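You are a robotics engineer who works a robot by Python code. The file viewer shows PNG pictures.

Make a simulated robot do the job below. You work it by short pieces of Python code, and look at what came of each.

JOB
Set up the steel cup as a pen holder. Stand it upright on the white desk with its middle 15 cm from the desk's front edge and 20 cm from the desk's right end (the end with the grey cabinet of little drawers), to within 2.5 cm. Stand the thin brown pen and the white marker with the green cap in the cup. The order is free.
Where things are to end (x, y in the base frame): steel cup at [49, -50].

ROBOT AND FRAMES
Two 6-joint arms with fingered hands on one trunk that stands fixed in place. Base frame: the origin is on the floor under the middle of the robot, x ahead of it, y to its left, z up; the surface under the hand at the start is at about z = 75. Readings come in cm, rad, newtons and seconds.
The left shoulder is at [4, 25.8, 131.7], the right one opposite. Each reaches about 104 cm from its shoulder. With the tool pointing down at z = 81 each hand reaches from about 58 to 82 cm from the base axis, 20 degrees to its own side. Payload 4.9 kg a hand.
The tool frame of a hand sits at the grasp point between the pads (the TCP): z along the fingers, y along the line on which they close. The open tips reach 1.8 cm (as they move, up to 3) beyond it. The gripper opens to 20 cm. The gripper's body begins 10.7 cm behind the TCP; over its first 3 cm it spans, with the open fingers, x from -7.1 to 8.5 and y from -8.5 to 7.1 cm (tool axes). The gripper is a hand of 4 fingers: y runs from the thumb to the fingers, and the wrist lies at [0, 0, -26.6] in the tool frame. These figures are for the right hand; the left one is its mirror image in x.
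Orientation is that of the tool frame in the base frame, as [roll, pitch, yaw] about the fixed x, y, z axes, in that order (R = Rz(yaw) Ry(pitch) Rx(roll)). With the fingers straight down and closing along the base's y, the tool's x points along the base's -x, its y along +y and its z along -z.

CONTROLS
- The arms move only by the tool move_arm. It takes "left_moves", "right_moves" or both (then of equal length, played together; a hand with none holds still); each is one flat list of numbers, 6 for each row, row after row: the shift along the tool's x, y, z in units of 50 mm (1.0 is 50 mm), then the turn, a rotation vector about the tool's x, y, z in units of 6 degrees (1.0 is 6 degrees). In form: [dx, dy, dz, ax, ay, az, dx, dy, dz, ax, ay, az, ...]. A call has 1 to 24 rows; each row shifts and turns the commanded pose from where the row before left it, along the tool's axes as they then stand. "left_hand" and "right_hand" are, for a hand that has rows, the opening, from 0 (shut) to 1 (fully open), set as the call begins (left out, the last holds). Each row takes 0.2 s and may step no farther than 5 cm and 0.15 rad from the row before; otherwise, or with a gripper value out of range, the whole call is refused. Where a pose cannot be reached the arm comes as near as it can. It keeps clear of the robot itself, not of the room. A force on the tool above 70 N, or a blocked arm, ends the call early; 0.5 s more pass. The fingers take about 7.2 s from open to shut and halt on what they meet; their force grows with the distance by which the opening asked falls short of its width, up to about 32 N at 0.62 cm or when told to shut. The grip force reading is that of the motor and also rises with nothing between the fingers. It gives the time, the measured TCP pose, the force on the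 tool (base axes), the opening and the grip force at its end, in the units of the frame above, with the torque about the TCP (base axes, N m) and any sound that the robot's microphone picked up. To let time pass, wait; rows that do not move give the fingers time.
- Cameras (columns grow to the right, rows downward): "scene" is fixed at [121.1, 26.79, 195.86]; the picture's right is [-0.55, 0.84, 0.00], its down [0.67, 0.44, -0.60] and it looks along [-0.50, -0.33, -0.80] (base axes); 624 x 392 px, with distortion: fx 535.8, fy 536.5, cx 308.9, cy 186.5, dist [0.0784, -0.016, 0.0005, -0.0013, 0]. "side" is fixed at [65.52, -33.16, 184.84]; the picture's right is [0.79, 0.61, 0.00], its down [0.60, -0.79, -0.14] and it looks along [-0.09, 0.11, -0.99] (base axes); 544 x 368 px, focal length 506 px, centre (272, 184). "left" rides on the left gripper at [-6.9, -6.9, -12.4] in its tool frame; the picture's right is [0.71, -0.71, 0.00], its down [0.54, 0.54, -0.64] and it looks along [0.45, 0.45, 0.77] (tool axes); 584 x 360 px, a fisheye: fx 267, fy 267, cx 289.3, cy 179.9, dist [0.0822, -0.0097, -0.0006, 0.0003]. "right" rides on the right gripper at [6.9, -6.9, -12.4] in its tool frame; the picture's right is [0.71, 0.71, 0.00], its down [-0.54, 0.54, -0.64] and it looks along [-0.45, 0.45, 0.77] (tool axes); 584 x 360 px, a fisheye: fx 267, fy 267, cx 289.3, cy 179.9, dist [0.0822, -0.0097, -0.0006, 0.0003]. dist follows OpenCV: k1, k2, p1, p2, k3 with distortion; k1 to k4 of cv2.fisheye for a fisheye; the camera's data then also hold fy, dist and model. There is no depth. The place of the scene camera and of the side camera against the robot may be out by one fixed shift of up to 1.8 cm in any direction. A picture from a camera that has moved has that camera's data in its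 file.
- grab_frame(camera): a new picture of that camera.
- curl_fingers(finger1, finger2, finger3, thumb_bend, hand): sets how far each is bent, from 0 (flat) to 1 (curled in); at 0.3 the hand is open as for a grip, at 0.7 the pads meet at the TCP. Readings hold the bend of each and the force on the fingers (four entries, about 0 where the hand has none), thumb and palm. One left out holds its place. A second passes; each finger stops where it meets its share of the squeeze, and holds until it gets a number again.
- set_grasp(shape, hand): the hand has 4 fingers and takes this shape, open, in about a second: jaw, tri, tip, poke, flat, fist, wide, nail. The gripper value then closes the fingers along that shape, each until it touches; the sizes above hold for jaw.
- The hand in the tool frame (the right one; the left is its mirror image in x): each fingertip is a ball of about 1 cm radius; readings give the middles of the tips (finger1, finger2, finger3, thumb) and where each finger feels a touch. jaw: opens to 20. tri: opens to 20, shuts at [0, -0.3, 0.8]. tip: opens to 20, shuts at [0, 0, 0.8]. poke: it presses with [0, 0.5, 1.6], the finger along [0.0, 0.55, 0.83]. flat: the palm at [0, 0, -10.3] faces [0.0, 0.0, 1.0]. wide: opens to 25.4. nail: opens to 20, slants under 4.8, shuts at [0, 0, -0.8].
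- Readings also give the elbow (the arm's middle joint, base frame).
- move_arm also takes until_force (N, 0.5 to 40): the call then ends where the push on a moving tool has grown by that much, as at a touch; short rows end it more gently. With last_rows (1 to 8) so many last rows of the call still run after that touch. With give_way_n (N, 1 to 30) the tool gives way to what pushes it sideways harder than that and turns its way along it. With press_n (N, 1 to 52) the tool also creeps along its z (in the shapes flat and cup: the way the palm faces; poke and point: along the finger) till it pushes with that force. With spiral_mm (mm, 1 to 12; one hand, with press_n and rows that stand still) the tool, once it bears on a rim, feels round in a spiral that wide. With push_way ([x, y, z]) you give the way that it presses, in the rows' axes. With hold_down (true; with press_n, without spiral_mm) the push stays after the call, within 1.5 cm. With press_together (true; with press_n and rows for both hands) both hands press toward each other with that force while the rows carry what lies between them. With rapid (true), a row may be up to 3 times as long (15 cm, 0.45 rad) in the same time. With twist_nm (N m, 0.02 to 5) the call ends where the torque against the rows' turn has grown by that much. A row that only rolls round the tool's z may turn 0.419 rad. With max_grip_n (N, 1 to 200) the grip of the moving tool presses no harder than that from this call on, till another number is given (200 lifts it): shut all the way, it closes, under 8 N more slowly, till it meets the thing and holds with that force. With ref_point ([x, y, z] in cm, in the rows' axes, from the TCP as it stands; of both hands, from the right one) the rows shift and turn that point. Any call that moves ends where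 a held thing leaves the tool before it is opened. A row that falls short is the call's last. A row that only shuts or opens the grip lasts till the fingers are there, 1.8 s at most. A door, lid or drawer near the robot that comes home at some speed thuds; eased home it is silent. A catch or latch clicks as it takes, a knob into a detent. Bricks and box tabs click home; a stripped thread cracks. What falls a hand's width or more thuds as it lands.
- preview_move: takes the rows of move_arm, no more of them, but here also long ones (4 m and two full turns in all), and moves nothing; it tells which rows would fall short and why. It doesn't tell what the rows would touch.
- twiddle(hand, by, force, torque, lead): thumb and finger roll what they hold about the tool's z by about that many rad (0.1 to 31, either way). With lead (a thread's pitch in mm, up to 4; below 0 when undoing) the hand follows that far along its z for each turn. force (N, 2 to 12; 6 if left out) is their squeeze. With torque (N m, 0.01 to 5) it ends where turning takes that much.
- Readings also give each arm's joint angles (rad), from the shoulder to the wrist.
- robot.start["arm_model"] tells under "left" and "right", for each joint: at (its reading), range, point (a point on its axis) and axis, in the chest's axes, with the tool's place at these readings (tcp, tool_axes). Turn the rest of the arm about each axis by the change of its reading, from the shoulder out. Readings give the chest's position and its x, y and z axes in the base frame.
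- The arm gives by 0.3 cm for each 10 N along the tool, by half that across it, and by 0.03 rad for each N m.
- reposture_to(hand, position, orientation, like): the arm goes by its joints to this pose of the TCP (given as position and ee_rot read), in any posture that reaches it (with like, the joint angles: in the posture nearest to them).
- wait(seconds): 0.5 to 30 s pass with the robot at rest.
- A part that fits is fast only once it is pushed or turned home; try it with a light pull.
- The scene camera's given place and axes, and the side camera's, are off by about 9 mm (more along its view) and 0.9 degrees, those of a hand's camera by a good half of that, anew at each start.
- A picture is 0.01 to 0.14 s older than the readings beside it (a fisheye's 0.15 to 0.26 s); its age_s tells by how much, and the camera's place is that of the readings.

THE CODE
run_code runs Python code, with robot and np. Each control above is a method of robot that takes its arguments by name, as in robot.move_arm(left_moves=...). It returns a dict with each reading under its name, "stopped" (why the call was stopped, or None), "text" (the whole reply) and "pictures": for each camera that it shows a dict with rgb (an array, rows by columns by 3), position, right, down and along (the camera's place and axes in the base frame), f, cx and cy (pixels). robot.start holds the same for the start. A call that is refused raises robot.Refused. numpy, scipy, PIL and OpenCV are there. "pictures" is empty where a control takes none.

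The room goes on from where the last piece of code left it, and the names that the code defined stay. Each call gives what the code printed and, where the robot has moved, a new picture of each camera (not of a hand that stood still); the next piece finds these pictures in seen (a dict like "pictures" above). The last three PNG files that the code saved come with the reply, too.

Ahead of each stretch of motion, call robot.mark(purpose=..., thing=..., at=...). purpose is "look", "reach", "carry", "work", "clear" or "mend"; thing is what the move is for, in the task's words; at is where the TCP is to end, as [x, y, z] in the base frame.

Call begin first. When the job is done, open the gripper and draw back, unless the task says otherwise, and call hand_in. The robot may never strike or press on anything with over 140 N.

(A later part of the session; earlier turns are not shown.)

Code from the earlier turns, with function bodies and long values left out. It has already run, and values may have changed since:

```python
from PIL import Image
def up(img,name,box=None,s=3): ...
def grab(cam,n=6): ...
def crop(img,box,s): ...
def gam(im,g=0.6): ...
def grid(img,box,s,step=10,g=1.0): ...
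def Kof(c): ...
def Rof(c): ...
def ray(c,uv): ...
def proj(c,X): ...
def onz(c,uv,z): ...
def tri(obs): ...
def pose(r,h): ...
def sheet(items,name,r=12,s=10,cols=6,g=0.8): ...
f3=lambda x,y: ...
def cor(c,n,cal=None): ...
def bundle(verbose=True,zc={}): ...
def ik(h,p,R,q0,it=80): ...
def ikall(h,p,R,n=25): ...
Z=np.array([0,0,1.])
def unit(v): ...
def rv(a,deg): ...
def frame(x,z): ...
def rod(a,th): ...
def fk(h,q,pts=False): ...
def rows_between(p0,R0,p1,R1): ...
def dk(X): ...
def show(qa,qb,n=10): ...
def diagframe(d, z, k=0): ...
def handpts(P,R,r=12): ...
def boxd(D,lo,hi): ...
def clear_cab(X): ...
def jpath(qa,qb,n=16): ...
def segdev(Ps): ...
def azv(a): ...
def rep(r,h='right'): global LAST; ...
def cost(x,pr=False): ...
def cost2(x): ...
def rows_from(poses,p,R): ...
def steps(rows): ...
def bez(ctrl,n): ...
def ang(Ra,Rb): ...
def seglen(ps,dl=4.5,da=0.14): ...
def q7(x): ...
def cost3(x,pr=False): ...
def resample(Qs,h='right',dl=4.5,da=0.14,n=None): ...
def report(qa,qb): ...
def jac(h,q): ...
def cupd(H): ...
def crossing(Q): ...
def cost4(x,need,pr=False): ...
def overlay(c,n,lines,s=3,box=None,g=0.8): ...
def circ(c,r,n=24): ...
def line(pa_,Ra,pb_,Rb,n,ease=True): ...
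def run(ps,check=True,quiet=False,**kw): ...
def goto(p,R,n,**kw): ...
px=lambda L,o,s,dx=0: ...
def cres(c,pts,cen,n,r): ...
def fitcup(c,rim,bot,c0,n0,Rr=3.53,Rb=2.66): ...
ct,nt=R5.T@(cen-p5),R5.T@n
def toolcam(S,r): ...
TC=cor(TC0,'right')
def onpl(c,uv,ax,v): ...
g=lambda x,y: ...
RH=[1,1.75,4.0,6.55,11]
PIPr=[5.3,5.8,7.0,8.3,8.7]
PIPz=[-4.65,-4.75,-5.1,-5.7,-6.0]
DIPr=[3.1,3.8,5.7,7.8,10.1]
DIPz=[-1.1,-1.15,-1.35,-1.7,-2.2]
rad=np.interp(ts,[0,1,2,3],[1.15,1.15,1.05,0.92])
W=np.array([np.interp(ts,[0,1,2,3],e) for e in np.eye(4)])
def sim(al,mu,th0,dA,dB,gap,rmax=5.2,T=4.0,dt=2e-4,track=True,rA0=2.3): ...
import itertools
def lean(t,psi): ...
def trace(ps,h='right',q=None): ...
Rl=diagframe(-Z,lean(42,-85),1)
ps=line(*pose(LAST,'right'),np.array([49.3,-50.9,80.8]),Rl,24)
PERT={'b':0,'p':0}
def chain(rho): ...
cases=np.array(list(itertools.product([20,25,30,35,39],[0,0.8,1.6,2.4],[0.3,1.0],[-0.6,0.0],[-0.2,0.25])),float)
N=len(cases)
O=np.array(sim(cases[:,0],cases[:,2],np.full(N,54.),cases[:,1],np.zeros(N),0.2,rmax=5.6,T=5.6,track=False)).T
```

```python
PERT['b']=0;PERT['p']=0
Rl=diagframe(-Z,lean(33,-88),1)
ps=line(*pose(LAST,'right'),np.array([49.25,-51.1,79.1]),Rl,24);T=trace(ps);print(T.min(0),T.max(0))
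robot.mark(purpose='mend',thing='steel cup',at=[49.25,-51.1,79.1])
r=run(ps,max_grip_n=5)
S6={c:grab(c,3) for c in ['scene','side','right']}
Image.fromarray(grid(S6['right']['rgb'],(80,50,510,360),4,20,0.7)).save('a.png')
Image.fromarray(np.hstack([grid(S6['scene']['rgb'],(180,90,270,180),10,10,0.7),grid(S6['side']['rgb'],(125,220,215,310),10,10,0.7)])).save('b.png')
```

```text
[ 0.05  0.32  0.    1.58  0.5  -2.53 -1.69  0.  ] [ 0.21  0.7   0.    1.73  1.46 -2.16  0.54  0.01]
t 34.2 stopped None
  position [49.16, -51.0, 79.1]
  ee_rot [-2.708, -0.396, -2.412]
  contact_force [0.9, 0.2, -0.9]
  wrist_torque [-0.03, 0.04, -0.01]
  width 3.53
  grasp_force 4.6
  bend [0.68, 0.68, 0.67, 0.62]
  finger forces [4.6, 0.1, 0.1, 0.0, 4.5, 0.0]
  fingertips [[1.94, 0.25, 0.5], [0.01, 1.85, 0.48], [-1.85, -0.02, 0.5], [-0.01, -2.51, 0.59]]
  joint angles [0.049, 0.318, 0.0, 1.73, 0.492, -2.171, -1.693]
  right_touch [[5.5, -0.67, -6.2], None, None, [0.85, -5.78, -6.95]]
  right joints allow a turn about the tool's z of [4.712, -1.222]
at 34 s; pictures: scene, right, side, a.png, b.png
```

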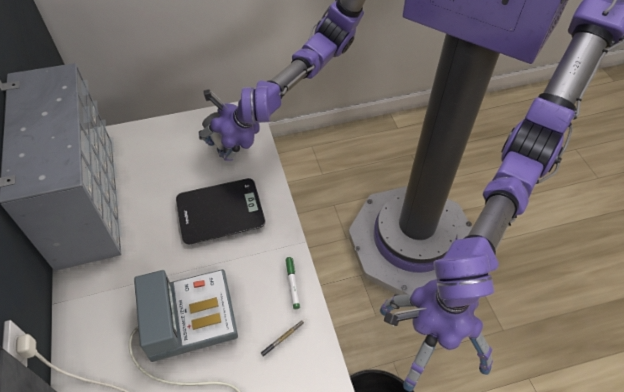

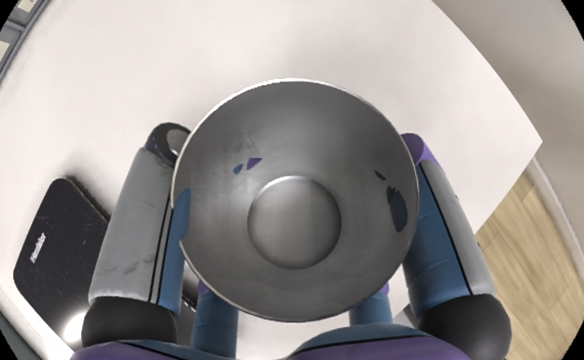

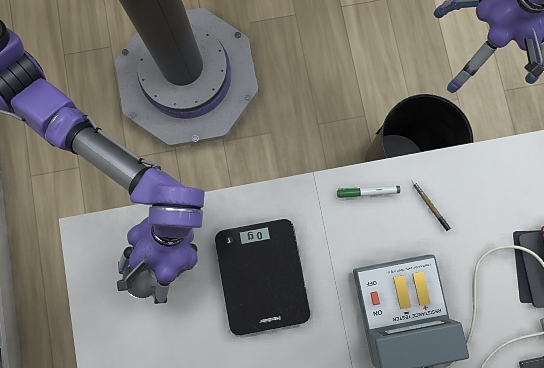

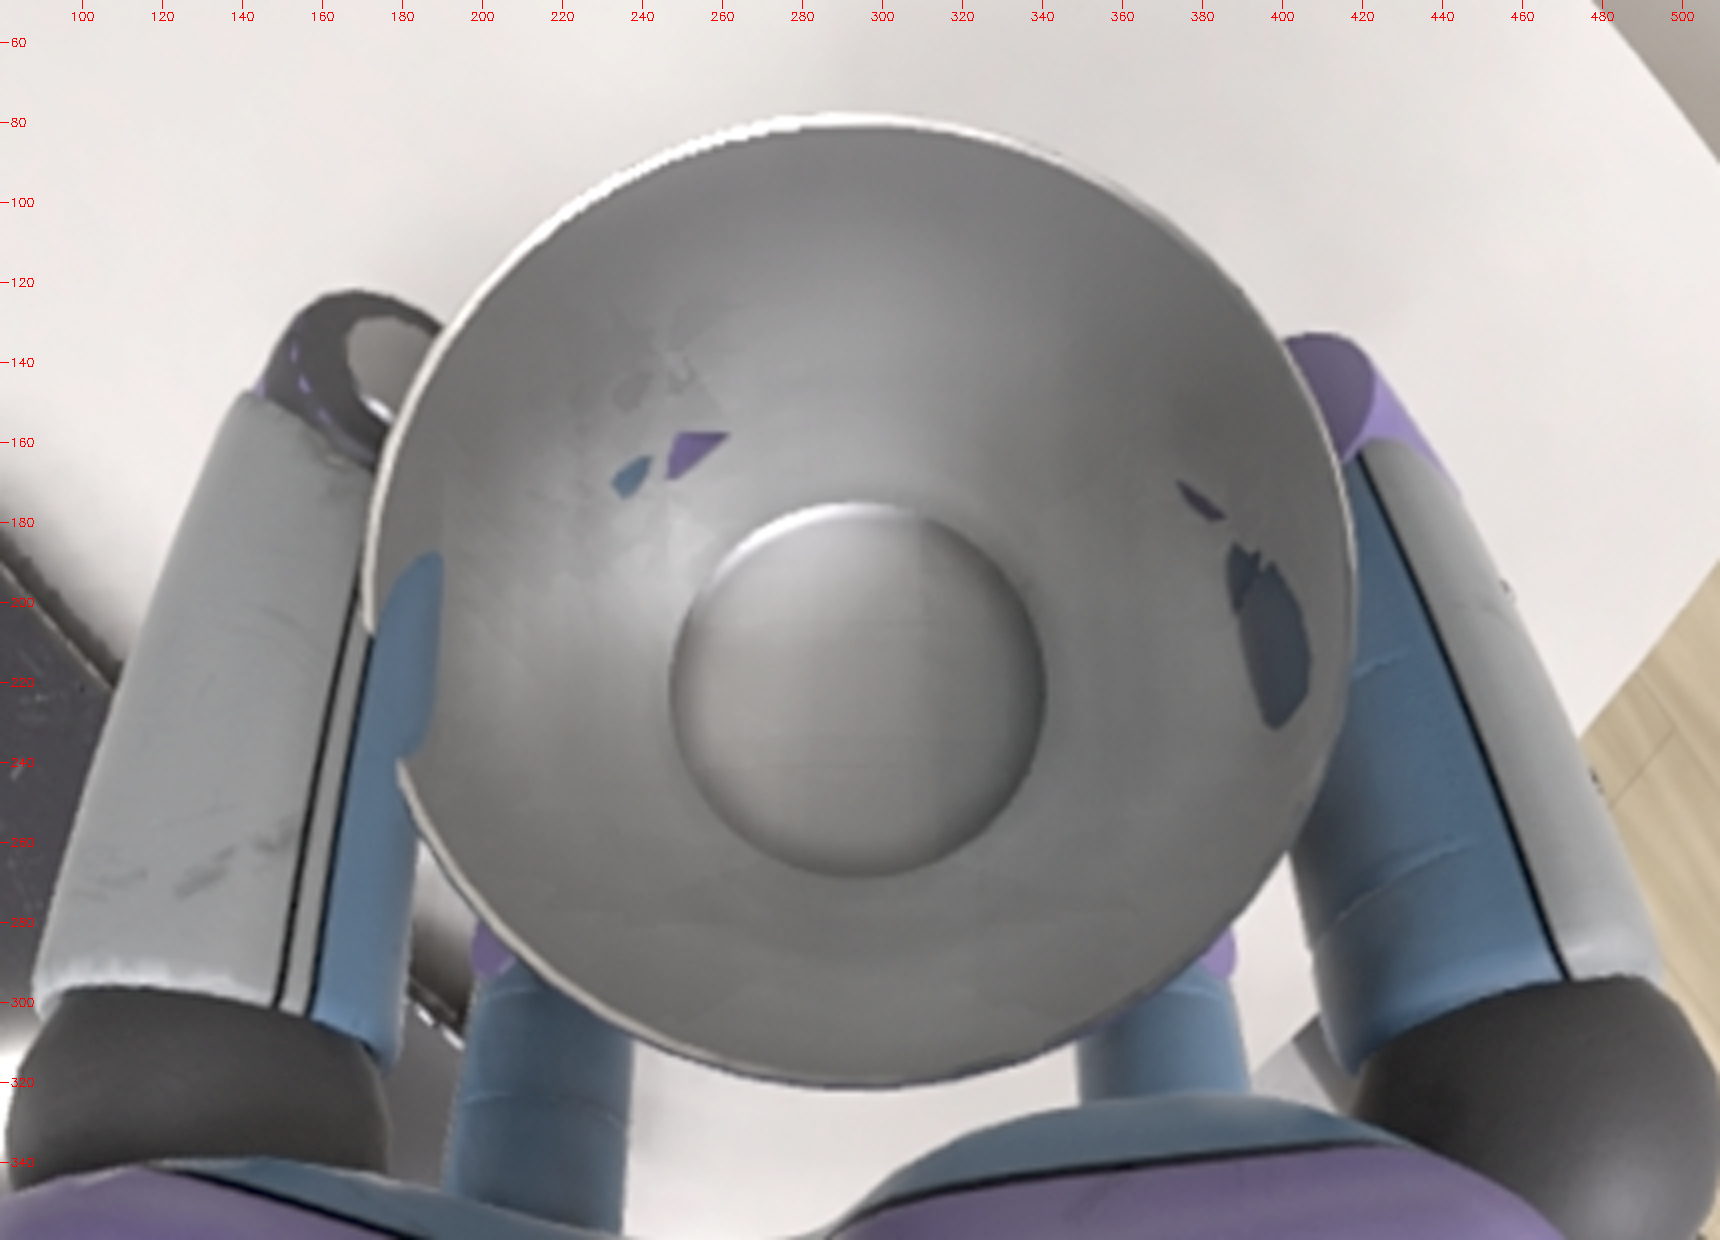

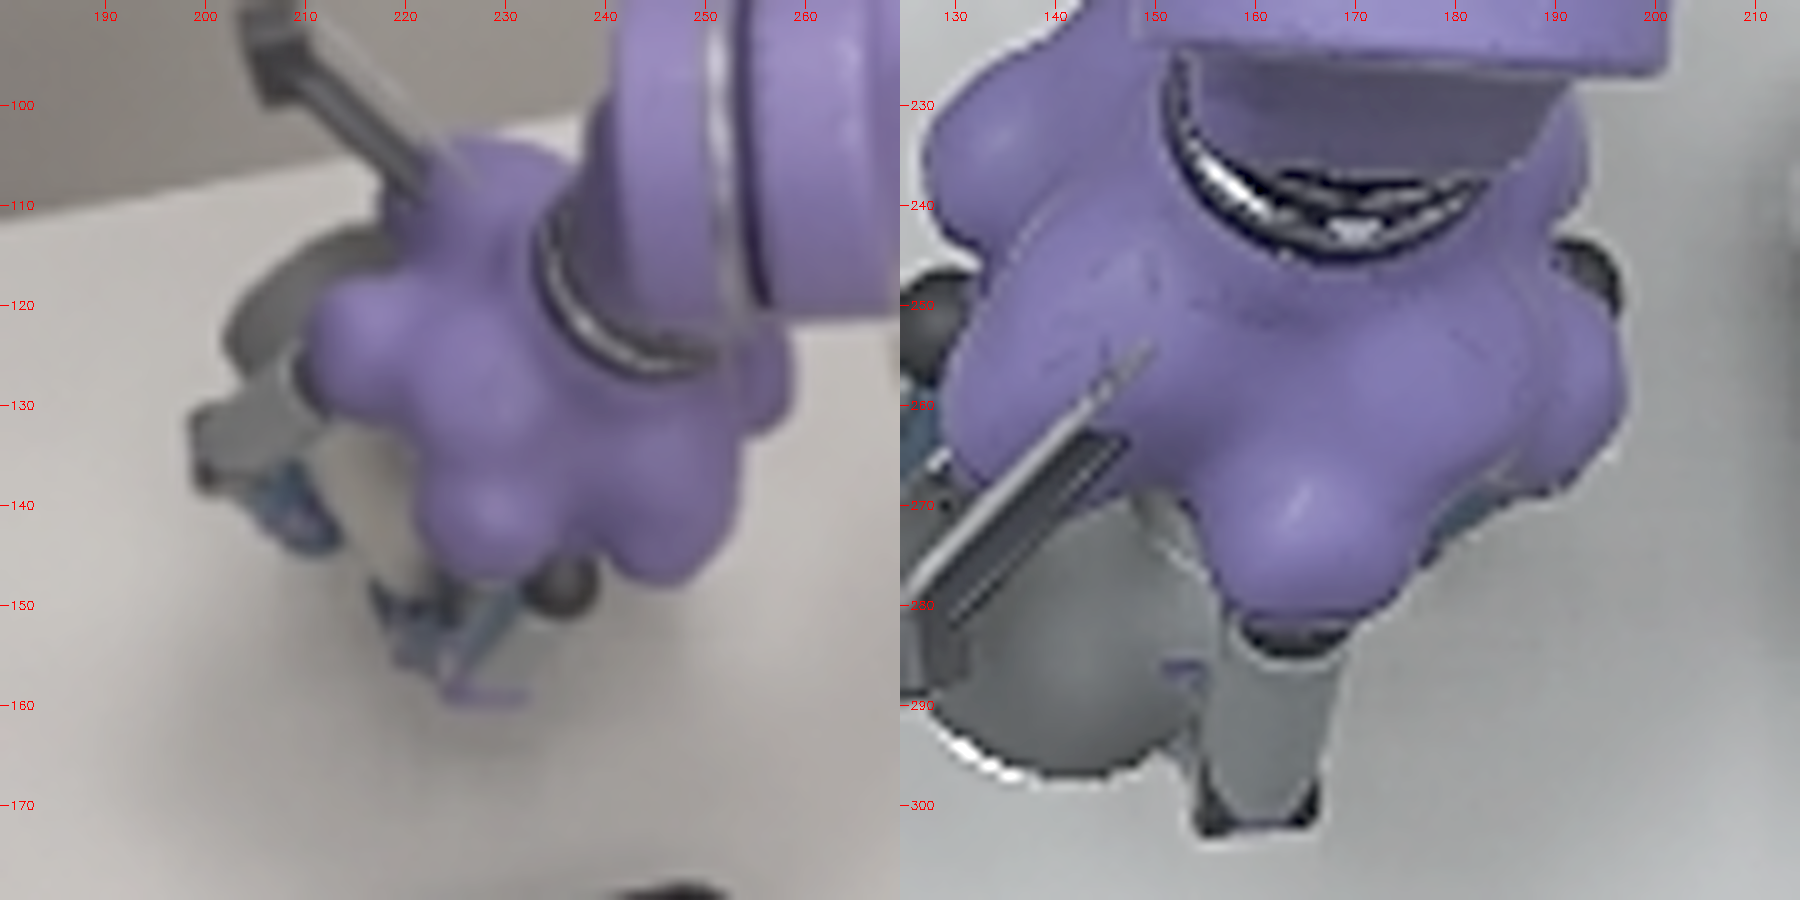

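```python
robot.mark(purpose='mend',thing='steel cup',at=[49.25,-51.1,79.1])
r=robot.curl_fingers(finger2=0.555,finger3=0.555,hand='right');rep(r)
def look(bs=(180,90,270,180),bd=(105,220,195,310),br=(80,20,510,360)):
    S={c:grab(c,3) for c in ['scene','side','right']}
    Image.fromarray(grid(S['right']['rgb'],br,4,20,0.7)).save('a.png')
    Image.fromarray(np.hstack([grid(S['scene']['rgb'],bs,10,10,0.7),grid(S['side']['rgb'],bd,10,10,0.7)])).save('b.png')
    return S
S7=look()
```

```text
t 35.1 stopped None
  position [49.17, -51.01, 79.11]
  ee_rot [-2.704, -0.396, -2.413]
  contact_force [-0.1, 0.3, -1.3]
  wrist_torque [-0.04, 0.02, 0.02]
  width 1.74
  grasp_force 4.8
  bend [0.68, 0.66, 0.66, 0.62]
  finger forces [4.8, 0.0, 0.1, 0.1, 5.1, 0.0]
  fingertips [[1.91, 0.02, 0.49], [0.0, 2.28, 0.52], [-2.33, 0.1, 0.46], [-0.01, -2.51, 0.59]]
  joint angles [0.049, 0.318, 0.0, 1.73, 0.492, -2.171, -1.691]
  left_mean force [-0.09, -0.04, 0.06]
  right_mean force [0.14, 0.03, -0.54]
  right_touch [[5.42, -0.72, -6.25], None, None, [0.97, -5.77, -6.9]]
at 35 s; pictures: scene, right, side, a.png, b.png
```

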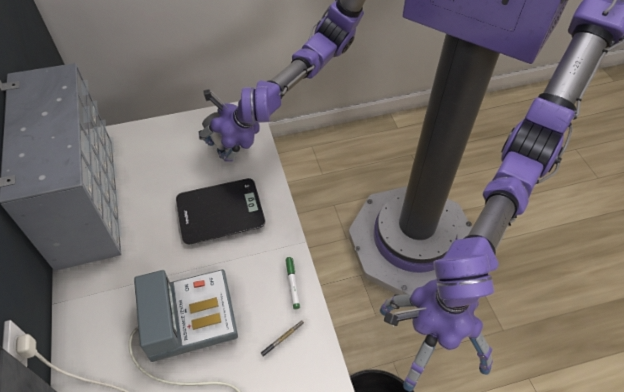

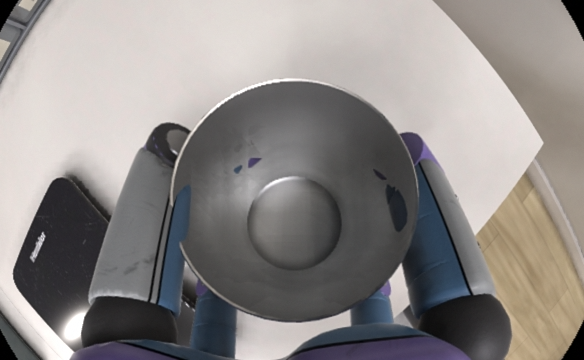

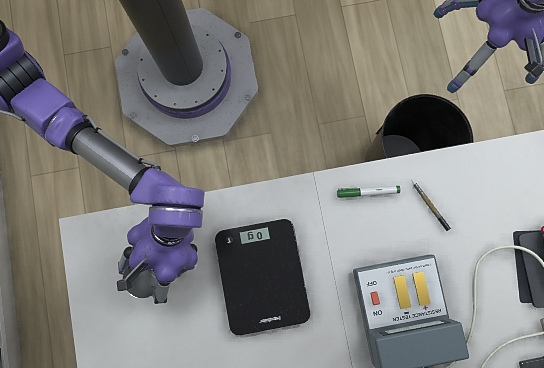

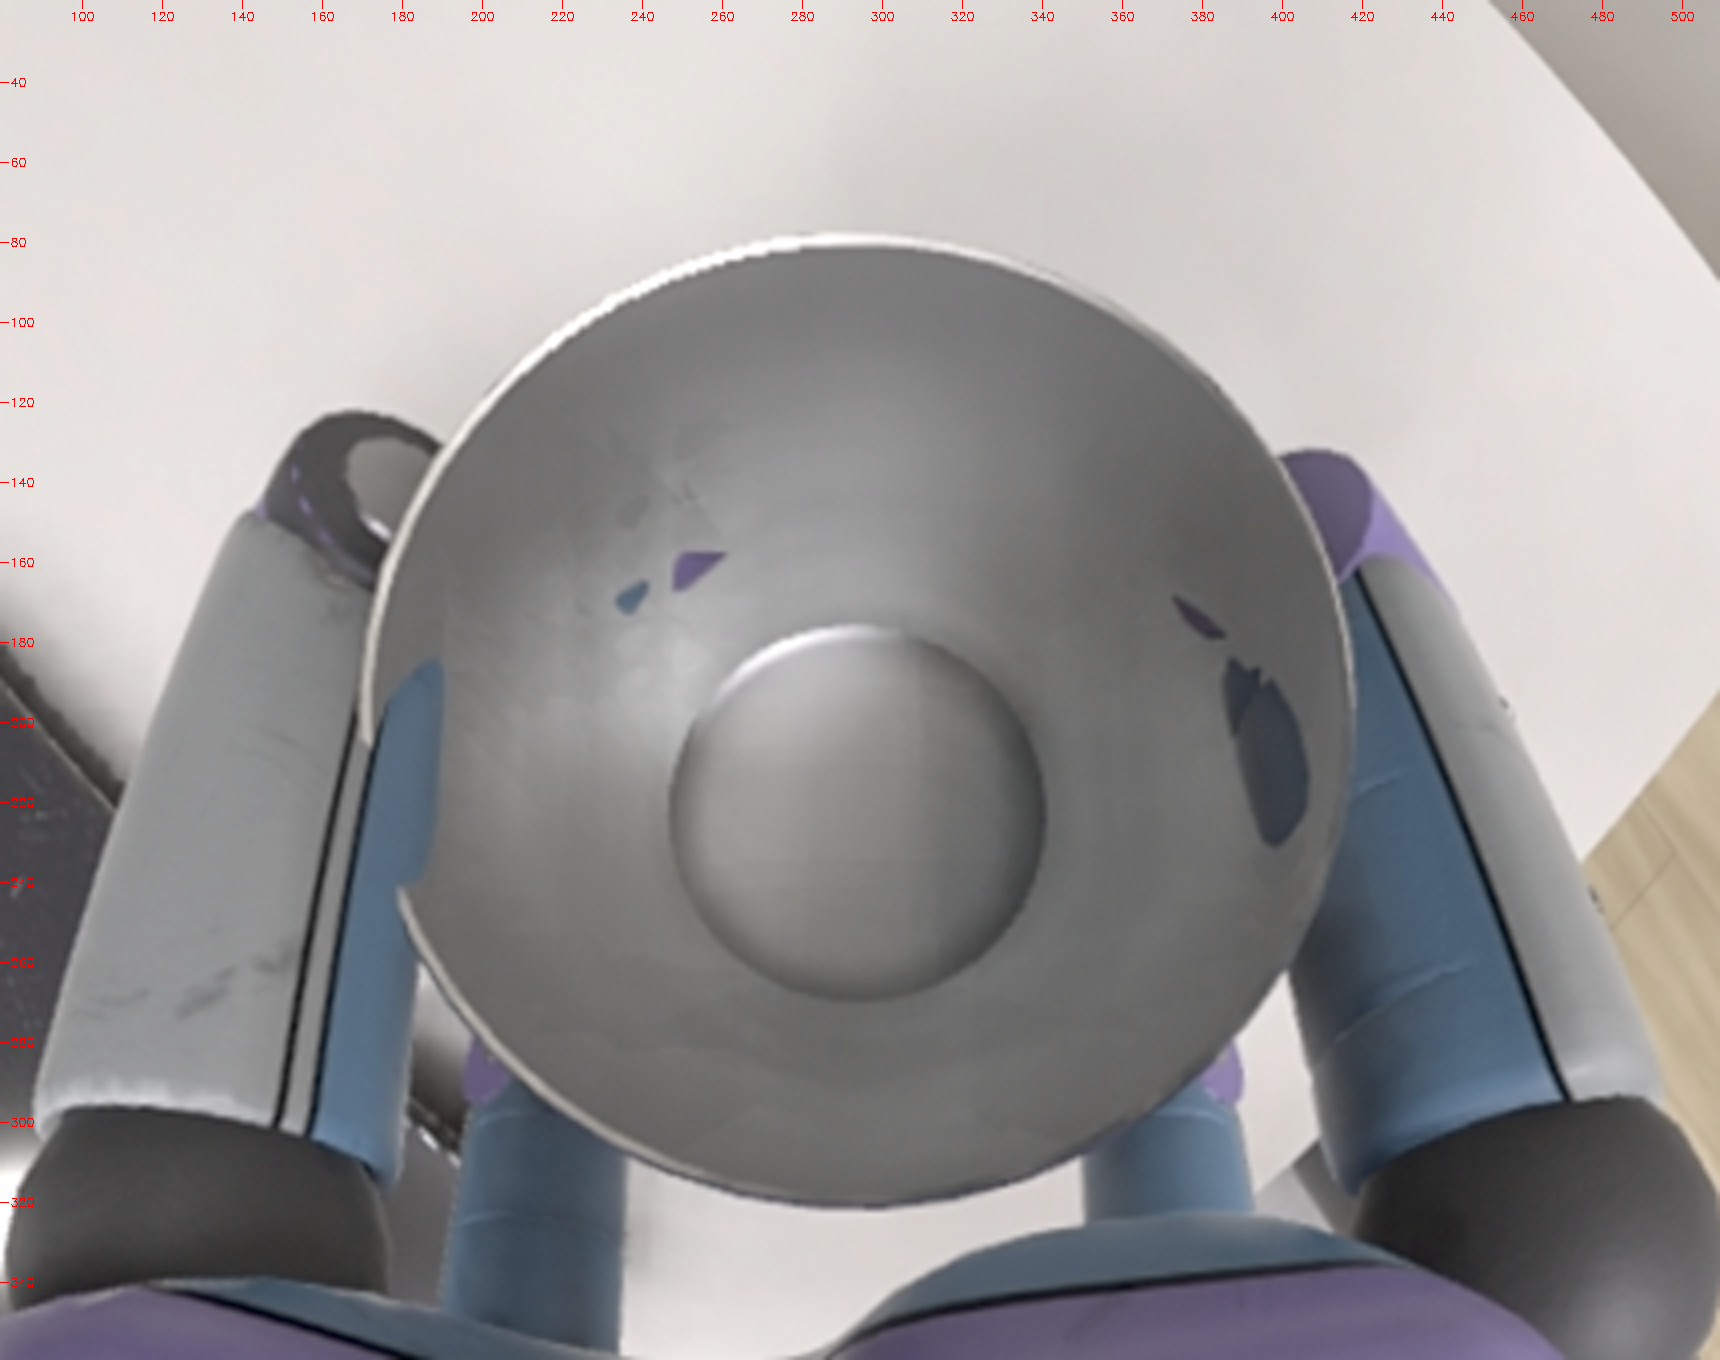

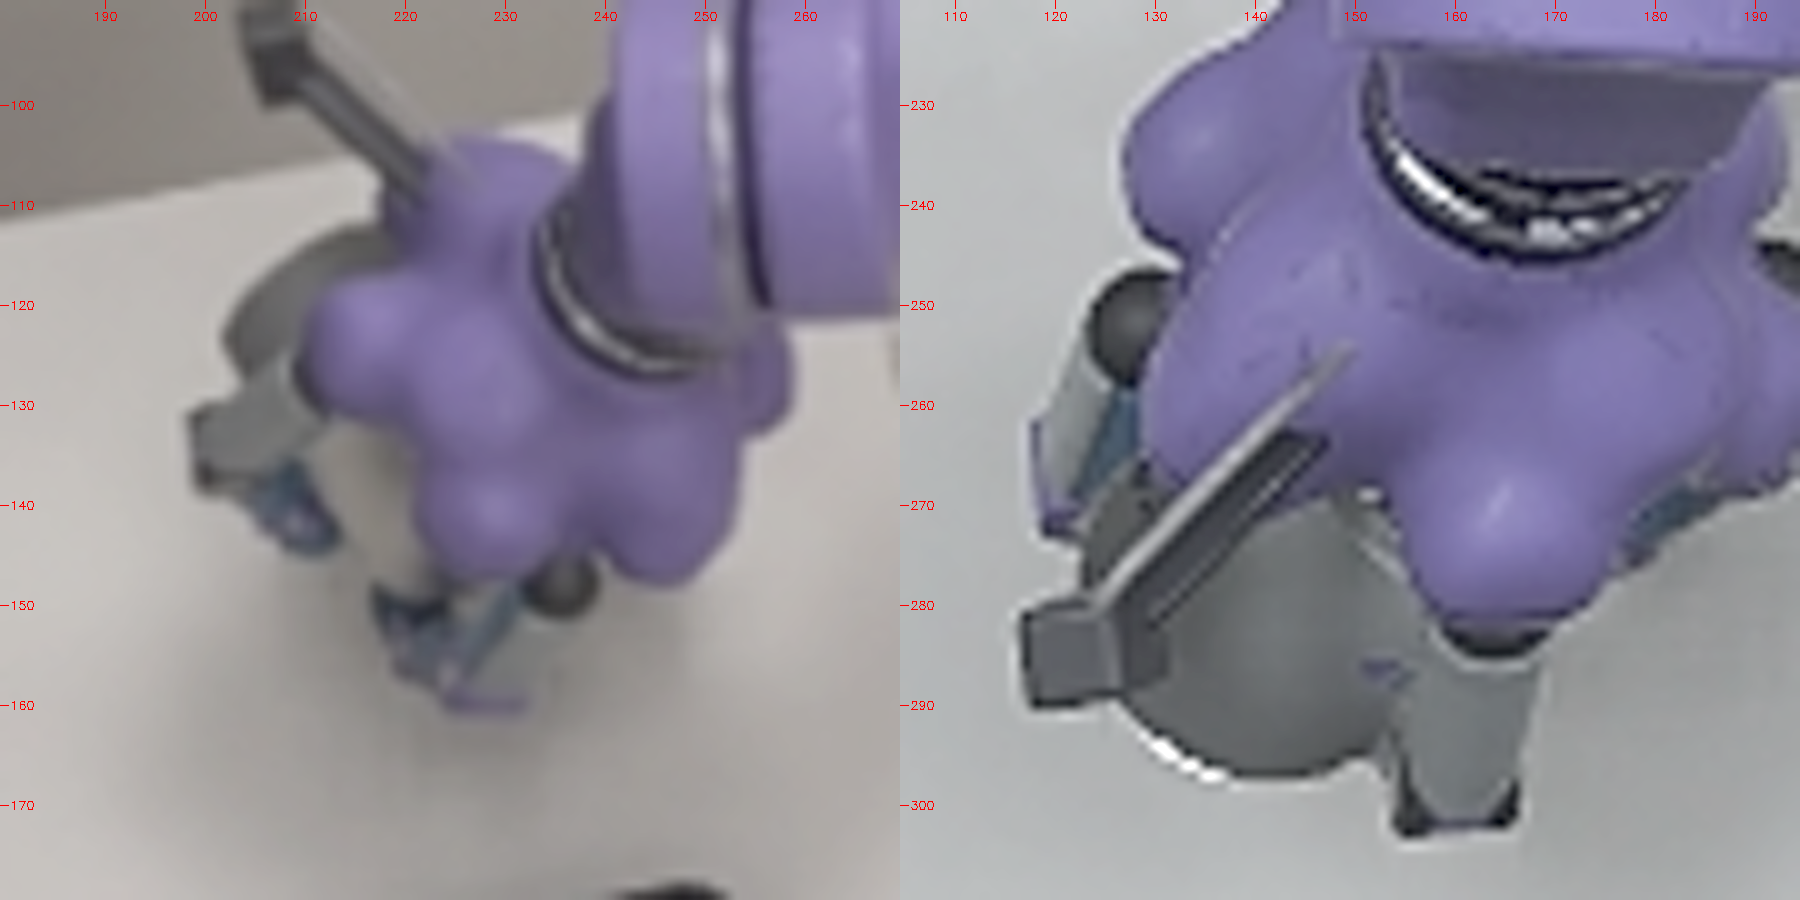

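```python
r=robot.wait(seconds=2);rep(r)
```

```text
t 37.1 stopped None
  position [49.17, -51.0, 79.11]
  ee_rot [-2.704, -0.394, -2.413]
  contact_force [-0.3, 0.0, -0.6]
  wrist_torque [0.01, -0.02, 0.04]
  width 1.74
  grasp_force 4.7
  bend [0.68, 0.66, 0.66, 0.62]
  finger forces [4.9, 0.0, 0.0, 0.1, 5.0, 0.0]
  fingertips [[1.91, 0.02, 0.49], [0.0, 2.28, 0.52], [-2.33, 0.1, 0.46], [-0.01, -2.51, 0.59]]
  joint angles [0.049, 0.318, 0.0, 1.73, 0.492, -2.171, -1.691]
  left_mean force [-0.1, 0.11, -0.01]
  right_mean force [-0.1, -0.01, -0.81]
  right_touch [[5.49, -0.68, -6.18], None, None, [0.85, -5.8, -6.93]]
at 37 s; pictures: scene, side
```

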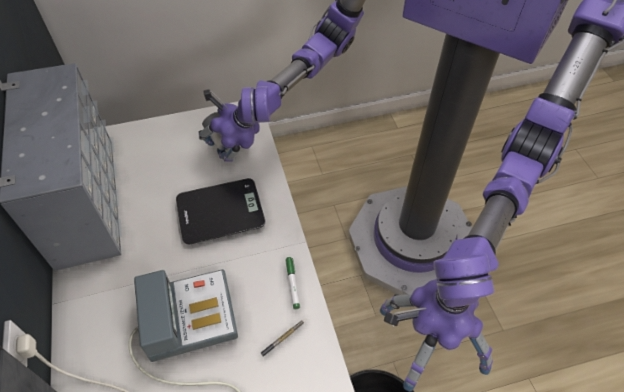

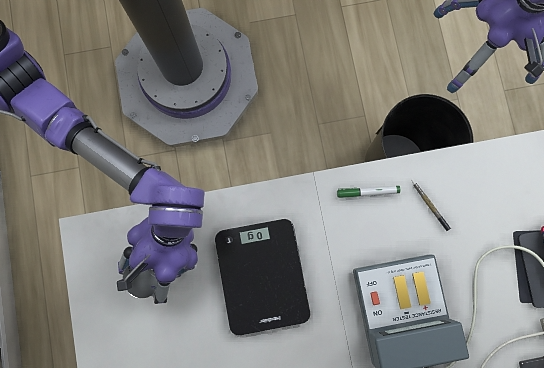

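```python
r=robot.curl_fingers(finger2=0.555,finger3=0.555,hand='right');rep(r);print(r['text'][-600:])
```

```text
t 38.0 stopped None
  position [49.17, -51.0, 79.11]
  ee_rot [-2.704, -0.394, -2.413]
  contact_force [-0.4, -1.1, -0.2]
  wrist_torque [-0.04, 0.0, 0.03]
  width 1.74
  grasp_force 4.3
  bend [0.68, 0.65, 0.64, 0.62]
  finger forces [4.9, 0.0, 0.0, 0.1, 4.9, 0.0]
  fingertips [[1.91, 0.02, 0.49], [-0.02, 2.53, 0.48], [-2.62, 0.07, 0.48], [-0.01, -2.51, 0.59]]
  joint angles [0.049, 0.318, 0.0, 1.73, 0.492, -2.171, -1.691]
  left_mean force [0.01, -0.02, -0.15]
  right_mean force [0.15, 0.15, -0.67]
  right_touch [[5.5, -0.66, -6.17], None, None, [0.89, -5.77, -6.86]]
right_mean force: [0.15, 0.15, -0.67]
right_wrist_torque: [-0.04, 0.0, 0.03]
right_width: 1.74
right_grasp_force: 4.3
right_shape: fingers
right_bend: [0.68, 0.65, 0.64, 0.62]
right_finger forces: [4.9, 0.0, 0.0, 0.1, 4.9, 0.0]
right_fingertips: [[1.91, 0.02, 0.49], [-0.02, 2.53, 0.48], [-2.62, 0.07, 0.48], [-0.01, -2.51, 0.59]]
right_touch: [[5.5, -0.66, -6.17], -, -, [0.89, -5.77, -6.86]]
right_joint angles: [0.049, 0.318, 0.0, 1.73, 0.492, -2.171, -1.691]
right_elbow: [8.92, -37.56, 96.26]
chest position: [-0.04, -0.06, 131.76]
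chest axes: [[1.0, 0.0, 0.0], [0.0, 1.0, 0.0], [0.0, 0.0, 1.0]]
at 38 s; pictures: scene, side
```

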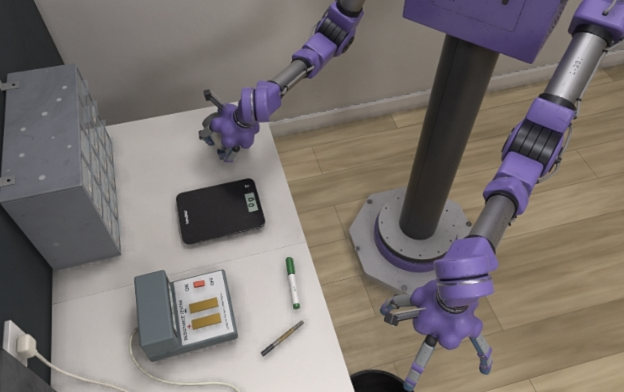

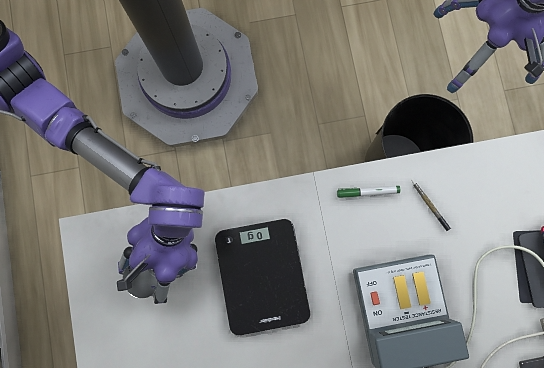

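```python
for i in range(8):
    r=robot.curl_fingers(finger2=0.52,finger3=0.52,hand='right');LAST=r
    print(r['time'],r['stopped'],r['right_bend'],r['right_finger forces'],r['right_fingertips'][1:3],r['right_mean force'])
    if r['right_fingertips'][1][1]>4.3 or r['stopped'] or r['right_finger forces'][0]<2: break
rep(r);S7=look()
```

```text
38.9 None [0.68, 0.63, 0.63, 0.62] [4.9, 0.1, 0.0, 0.0, 5.1, 0.1] [[0.05, 3.08, 0.45], [-2.98, 0.01, 0.52]] [0.14, 0.05, -1.11]
39.8 None [0.68, 0.59, 0.59, 0.62] [5.0, 0.0, 0.0, 0.0, 5.2, 0.1] [[-0.02, 3.85, 0.71], [-3.69, -0.08, 0.7]] [-0.23, 0.27, -0.7]
40.7 None [0.68, 0.56, 0.57, 0.62] [5.1, 0.0, 0.1, 0.0, 5.3, 0.1] [[-0.02, 4.36, 0.72], [-4.36, -0.02, 0.85]] [0.11, 0.24, -0.68]
t 40.7 stopped None
  position [49.17, -51.0, 79.11]
  ee_rot [-2.704, -0.394, -2.413]
  contact_force [0.0, 0.0, -0.6]
  wrist_torque [-0.02, -0.01, 0.01]
  width 1.76
  grasp_force 5.1
  bend [0.68, 0.56, 0.57, 0.62]
  finger forces [5.1, 0.0, 0.1, 0.0, 5.3, 0.1]
  fingertips [[1.91, 0.02, 0.49], [-0.02, 4.36, 0.72], [-4.36, -0.02, 0.85], [-0.01, -2.51, 0.59]]
  joint angles [0.049, 0.318, 0.0, 1.73, 0.492, -2.171, -1.691]
  left_mean force [0.16, 0.24, -0.05]
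  right_mean force [0.11, 0.24, -0.68]
  right_touch [[5.5, -0.73, -6.22], None, None, [0.9, -5.81, -6.9]]
at 41 s; pictures: scene, side, a.png, b.png
```

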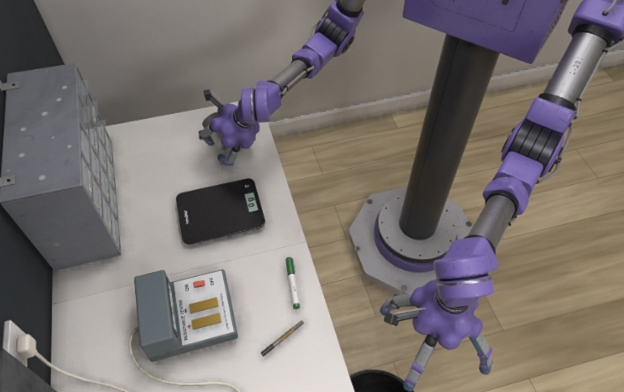

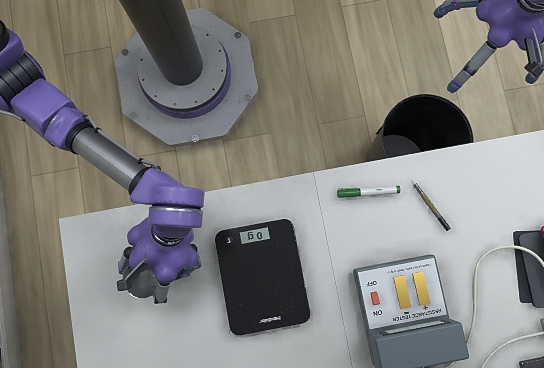

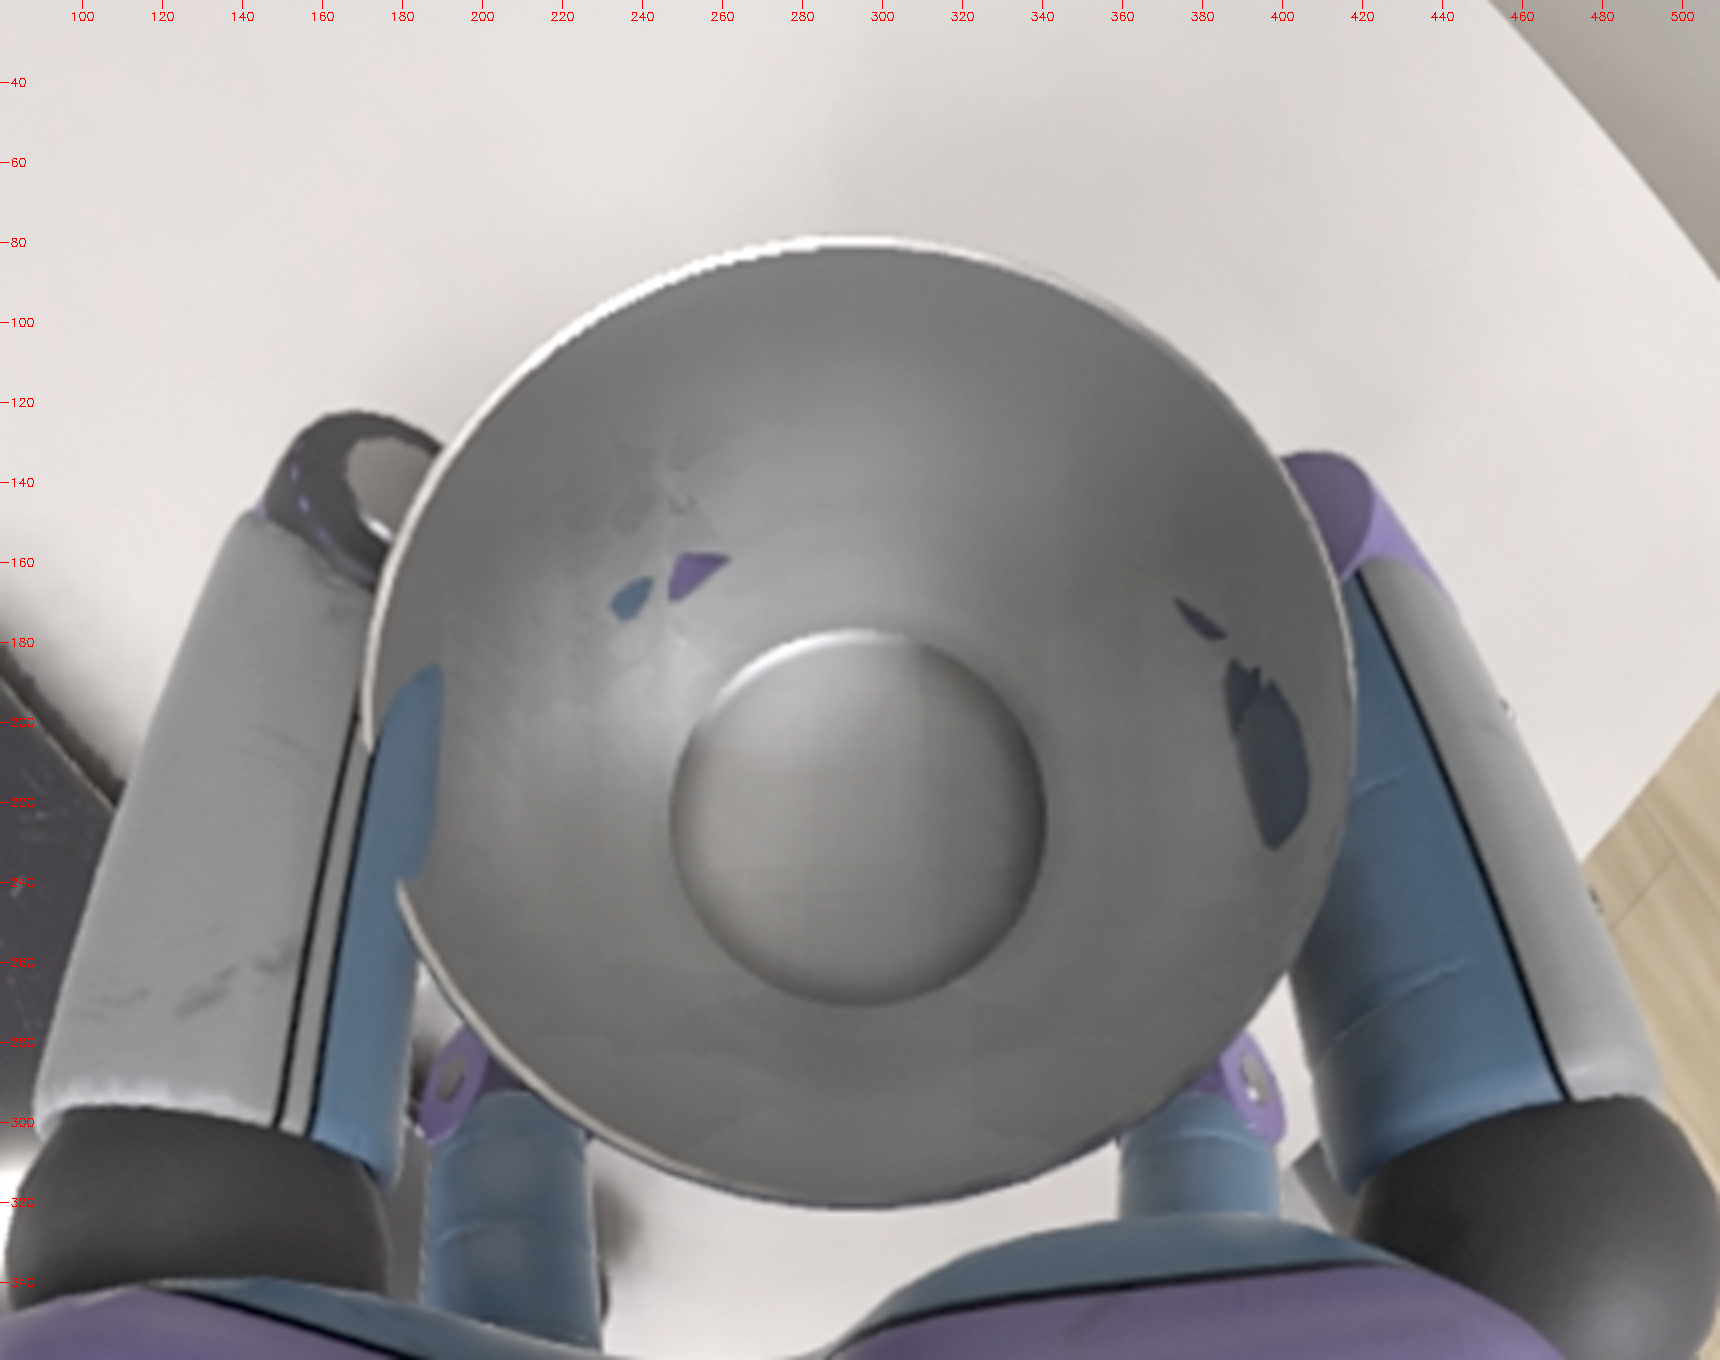

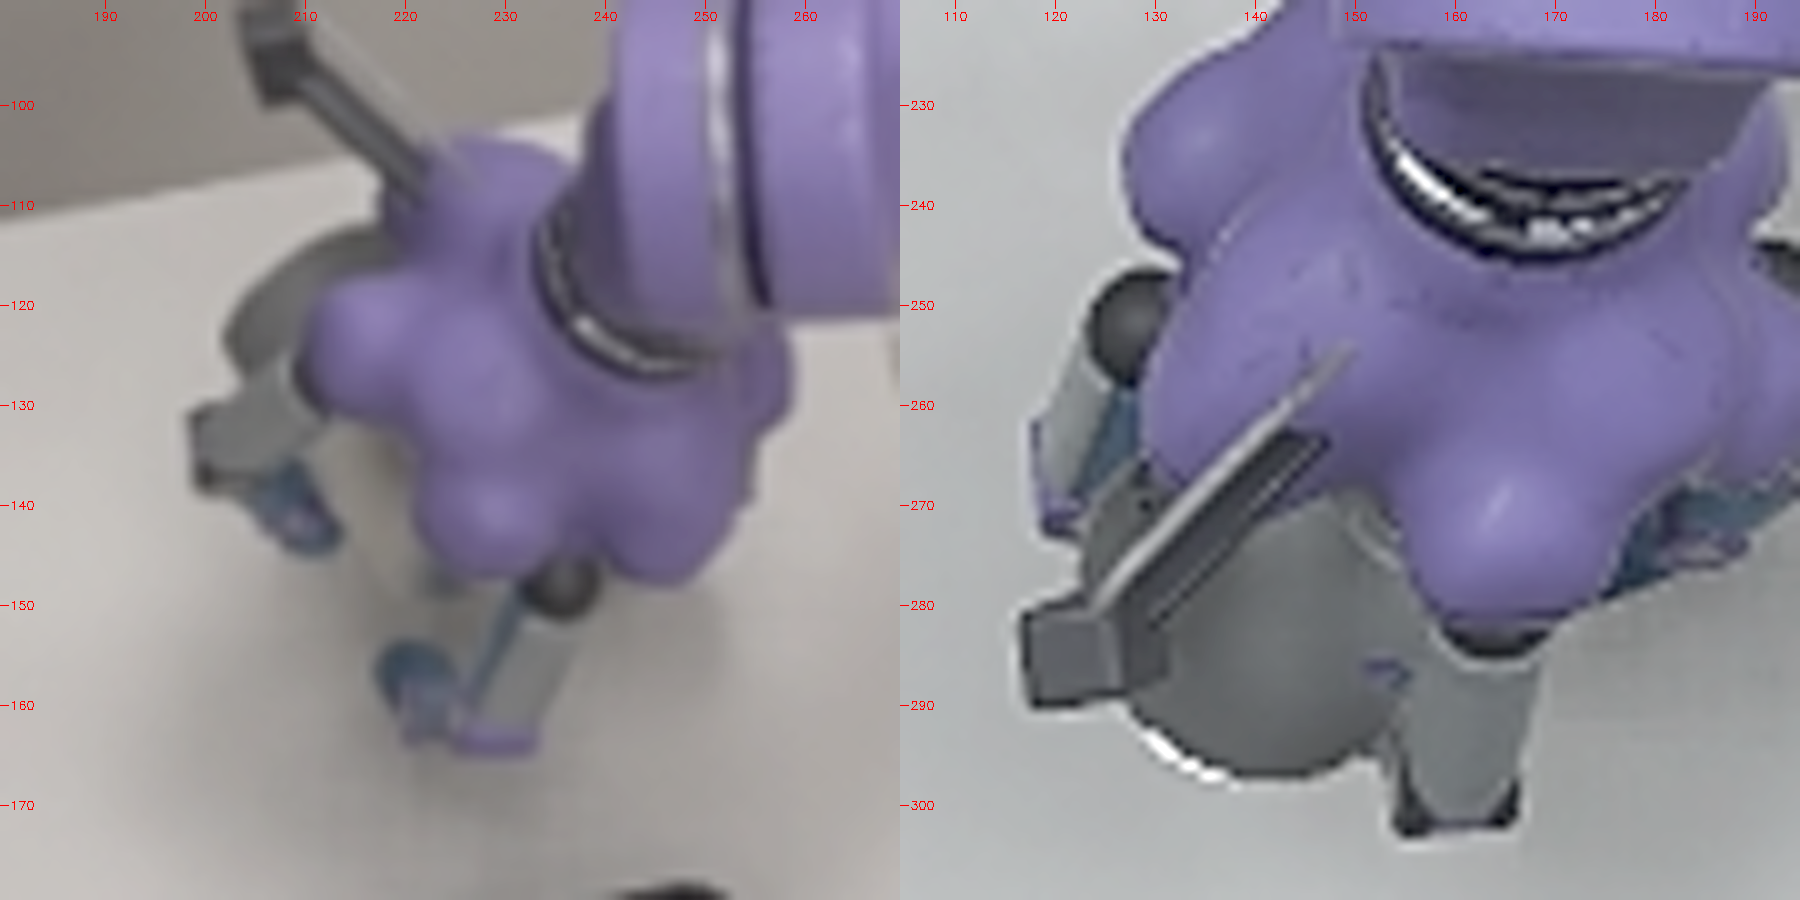

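```python
import inspect
def sim2(al,mu,rB0,vA,gap,T=7.0,dt=2e-4,th0=56,rA0=2.2,rmax=5.2):
    N=len(al);al=np.radians(al);ca,sa=np.cos(al)[:,None],np.sin(al)[:,None]
    def fing(t):
        rA=np.minimum(rmax,rA0+vA*max(0,t-0.2))
        a,za=chain(rA);b,zb=chain(rB0);u=np.hstack([a,-b])*0.7071;l=np.abs(u);z=np.hstack([za,zb])
        return u*ca+z*sa,u*sa-z*ca,l
    rr=np.hstack([rad,rad]);H=gap-(fing(99)[1]-rr).min(1)
    def F(t): X,Y,l=fing(t);return X,Y+H[:,None],l
    X,Y,L=F(0);t0=np.radians(th0);u0=0-2.75*np.cos(t0)+3.8*np.sin(t0);z0=0.1-2.75*np.sin(t0)-3.8*np.cos(t0)
    x=u0*ca[:,0]+z0*sa[:,0];y=u0*sa[:,0]-z0*ca[:,0]+H;th=t0-al;vx=np.zeros(N);vy=vx.copy();w=vx.copy()
    k=2e4;cd=120;cr=np.array([2.75,-2.75,3.5,-3.5]);ch=np.array([-3.8,-3.8,4.7,4.7]);land=np.full(N,np.nan);mx=np.zeros(N);rl_=land.copy()
    for i in range(int(T/dt)):
        if i%25==0:
            X,Y,L=F(i*dt);X2,Y2,L2=F((i+25)*dt);VX,VY,VL=(X2-X)/25/dt,(Y2-Y)/25/dt,(L2-L)/25/dt
        else: X=X+VX*dt;Y=Y+VY*dt;L=L+VL*dt
        c,s=np.cos(th)[:,None],np.sin(th)[:,None];dx,dy=X-x[:,None],Y-y[:,None]
        a=dx*c-dy*s;h=dx*s+dy*c;r=np.hypot(a,L);d1=r-(2.75+0.088*np.clip(h+3.8,0,8.5));d2=np.maximum(-3.8-h,h-4.7)
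        e1_,e2_=np.maximum(d1,1e-6),np.maximum(d2,0);d=np.hypot(e1_,e2_);na=e1_/d*a/r;nl=e1_/d*L/r;nh=e2_/d*np.sign(h)
        nx=na*c+nh*s;ny=-na*s+nh*c;pen=np.minimum(rr-d,0.02+5*i*dt);qx,qy=dx-d*nx,dy-d*ny
        rx=vx[:,None]+w[:,None]*qy-VX;ry=vy[:,None]-w[:,None]*qx-VY;rl=-VL;vn=rx*nx+ry*ny+rl*nl
        Fn=np.where(pen>0,np.maximum(0,k*pen+cd*vn),0)*2;tx,ty,tl=rx-vn*nx,ry-vn*ny,rl-vn*nl;f=np.minimum(mu[:,None]*Fn/np.sqrt(tx**2+ty**2+tl**2+0.3**2),800)
        fx=-Fn*nx-f*tx;fy=-Fn*ny-f*ty
        gx,gy=cr*c+ch*s,-cr*s+ch*c;pg=-(y[:,None]+gy);ux=vx[:,None]+w[:,None]*gy;uy=vy[:,None]-w[:,None]*gx
        Gn=np.where(pg>0,np.maximum(0,5e4*pg-400*uy),0);Gt=-np.minimum(0.5*Gn/np.sqrt(ux**2+0.09),800)*ux
        dmp=100 if i*dt<0.15 else 0
        vx+=dt*(fx.sum(1)+Gt.sum(1)-dmp*vx);vy+=dt*(fy.sum(1)+Gn.sum(1)-981-dmp*vy);w+=dt*(((qy*fx-qx*fy).sum(1)+(gy*Gt-gx*Gn).sum(1))/11.5-dmp*w)
        x+=dt*vx;y+=dt*vy;th+=dt*w
        new=np.isnan(land)&(pg.max(1)>0);land=np.where(new,np.degrees(th),land);rl_=np.where(new,rA0+vA*(i*dt-0.2),rl_)
    return land,rl_,np.degrees(th),x,H
cases=np.array(list(itertools.product([27,33,38],[4.4,5.2],[0.45,1.4],[0.3,1.0],[-0.3,0.2],[-0.05,0.25])),float);N=len(cases)
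PERT['b']=cases[:,4];PERT['p']=cases[:,5]
O=np.array(sim2(cases[:,0],cases[:,3],cases[:,1],cases[:,2],0.4)).T
for i in range(0,N,8): print(cases[i,:3],'land',O[i:i+8,0].round(),'rA',O[i:i+8,1].mean().round(1),'end',O[i:i+8,2].round(),'x',O[i:i+8,3].mean().round(1),'H',O[i:i+8,4].mean().round(1))
PERT['b']=0;PERT['p']=0
```

```text
[27.    4.4   0.45] land [27. 33. 27. 33. 22. 27. 24. 29.] rA 4.7 end [25. 32. 25. 33.  0. 25. 21. 28.] x 0.7 H 3.4
[27.   4.4  1.4] land [32. 37. 32. 37. 29. 33. 31. 34.] rA 4.8 end [26. 46. 27. 46. 23. 30. 26. 44.] x 0.9 H 3.4
[27.    5.2   0.45] land [15. 16. 15. 16.  7.  4.  7.  5.] rA 3.3 end [ 0.  0.  0.  0.  0. -0.  0. -0.] x -1.6 H 3.7
[27.   5.2  1.4] land [15. 17. 15. 16. 10.  6. 10.  8.] rA 3.3 end [ 0.  0.  0.  0.  0. -0.  0.  0.] x -1.6 H 3.7
[33.    4.4   0.45] land [19. 31. 19. 31. 24. 29. 25. 30.] rA 5.1 end [ 0. 31.  0. 31. 23. 29. 24. 31.] x 0.8 H 3.7
[33.   4.4  1.4] land [32. 34. 33. 34. 32. 34. 33. 34.] rA 5.7 end [26. 30. 28. 30. 28. 31. 29. 31.] x 1.1 H 3.7
[33.    5.2   0.45] land [ 8.  7.  8. 10.  5.  2.  5.  3.] rA 3.2 end [ 0.  0.  0.  0.  0.  0.  0. -0.] x -1.5 H 4.0
[33.   5.2  1.4] land [ 9.  8.  9. 10.  7.  4.  7.  4.] rA 3.3 end [ 0.  0.  0.  0.  0. -0.  0. -0.] x -1.5 H 4.0
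[38.    4.4   0.45] land [15. nan 16. nan nan nan nan nan] rA nan end [ 0. 29.  0. 29. 22. 27. 22. 28.] x 0.8 H 3.9
[38.   4.4  1.4] land [17. nan 17. nan 16. nan 16. nan] rA nan end [ 0. 25.  0. 25.  0. 20.  0. 22.] x 0.6 H 3.9
[38.    5.2   0.45] land [3. 2. 3. 3. 3. 1. 2. 1.] rA 3.2 end [0. 0. 0. 0. 0. 0. 0. 0.] x -1.3 H 4.2
[38.   5.2  1.4] land [0. 5. 1. 5. 4. 3. 3. 2.] rA 3.3 end [ 0.  0. -0.  0.  0.  0.  0. -0.] x -1.2 H 4.2
at 41 s; pictures: none, as the robot has not moved
```

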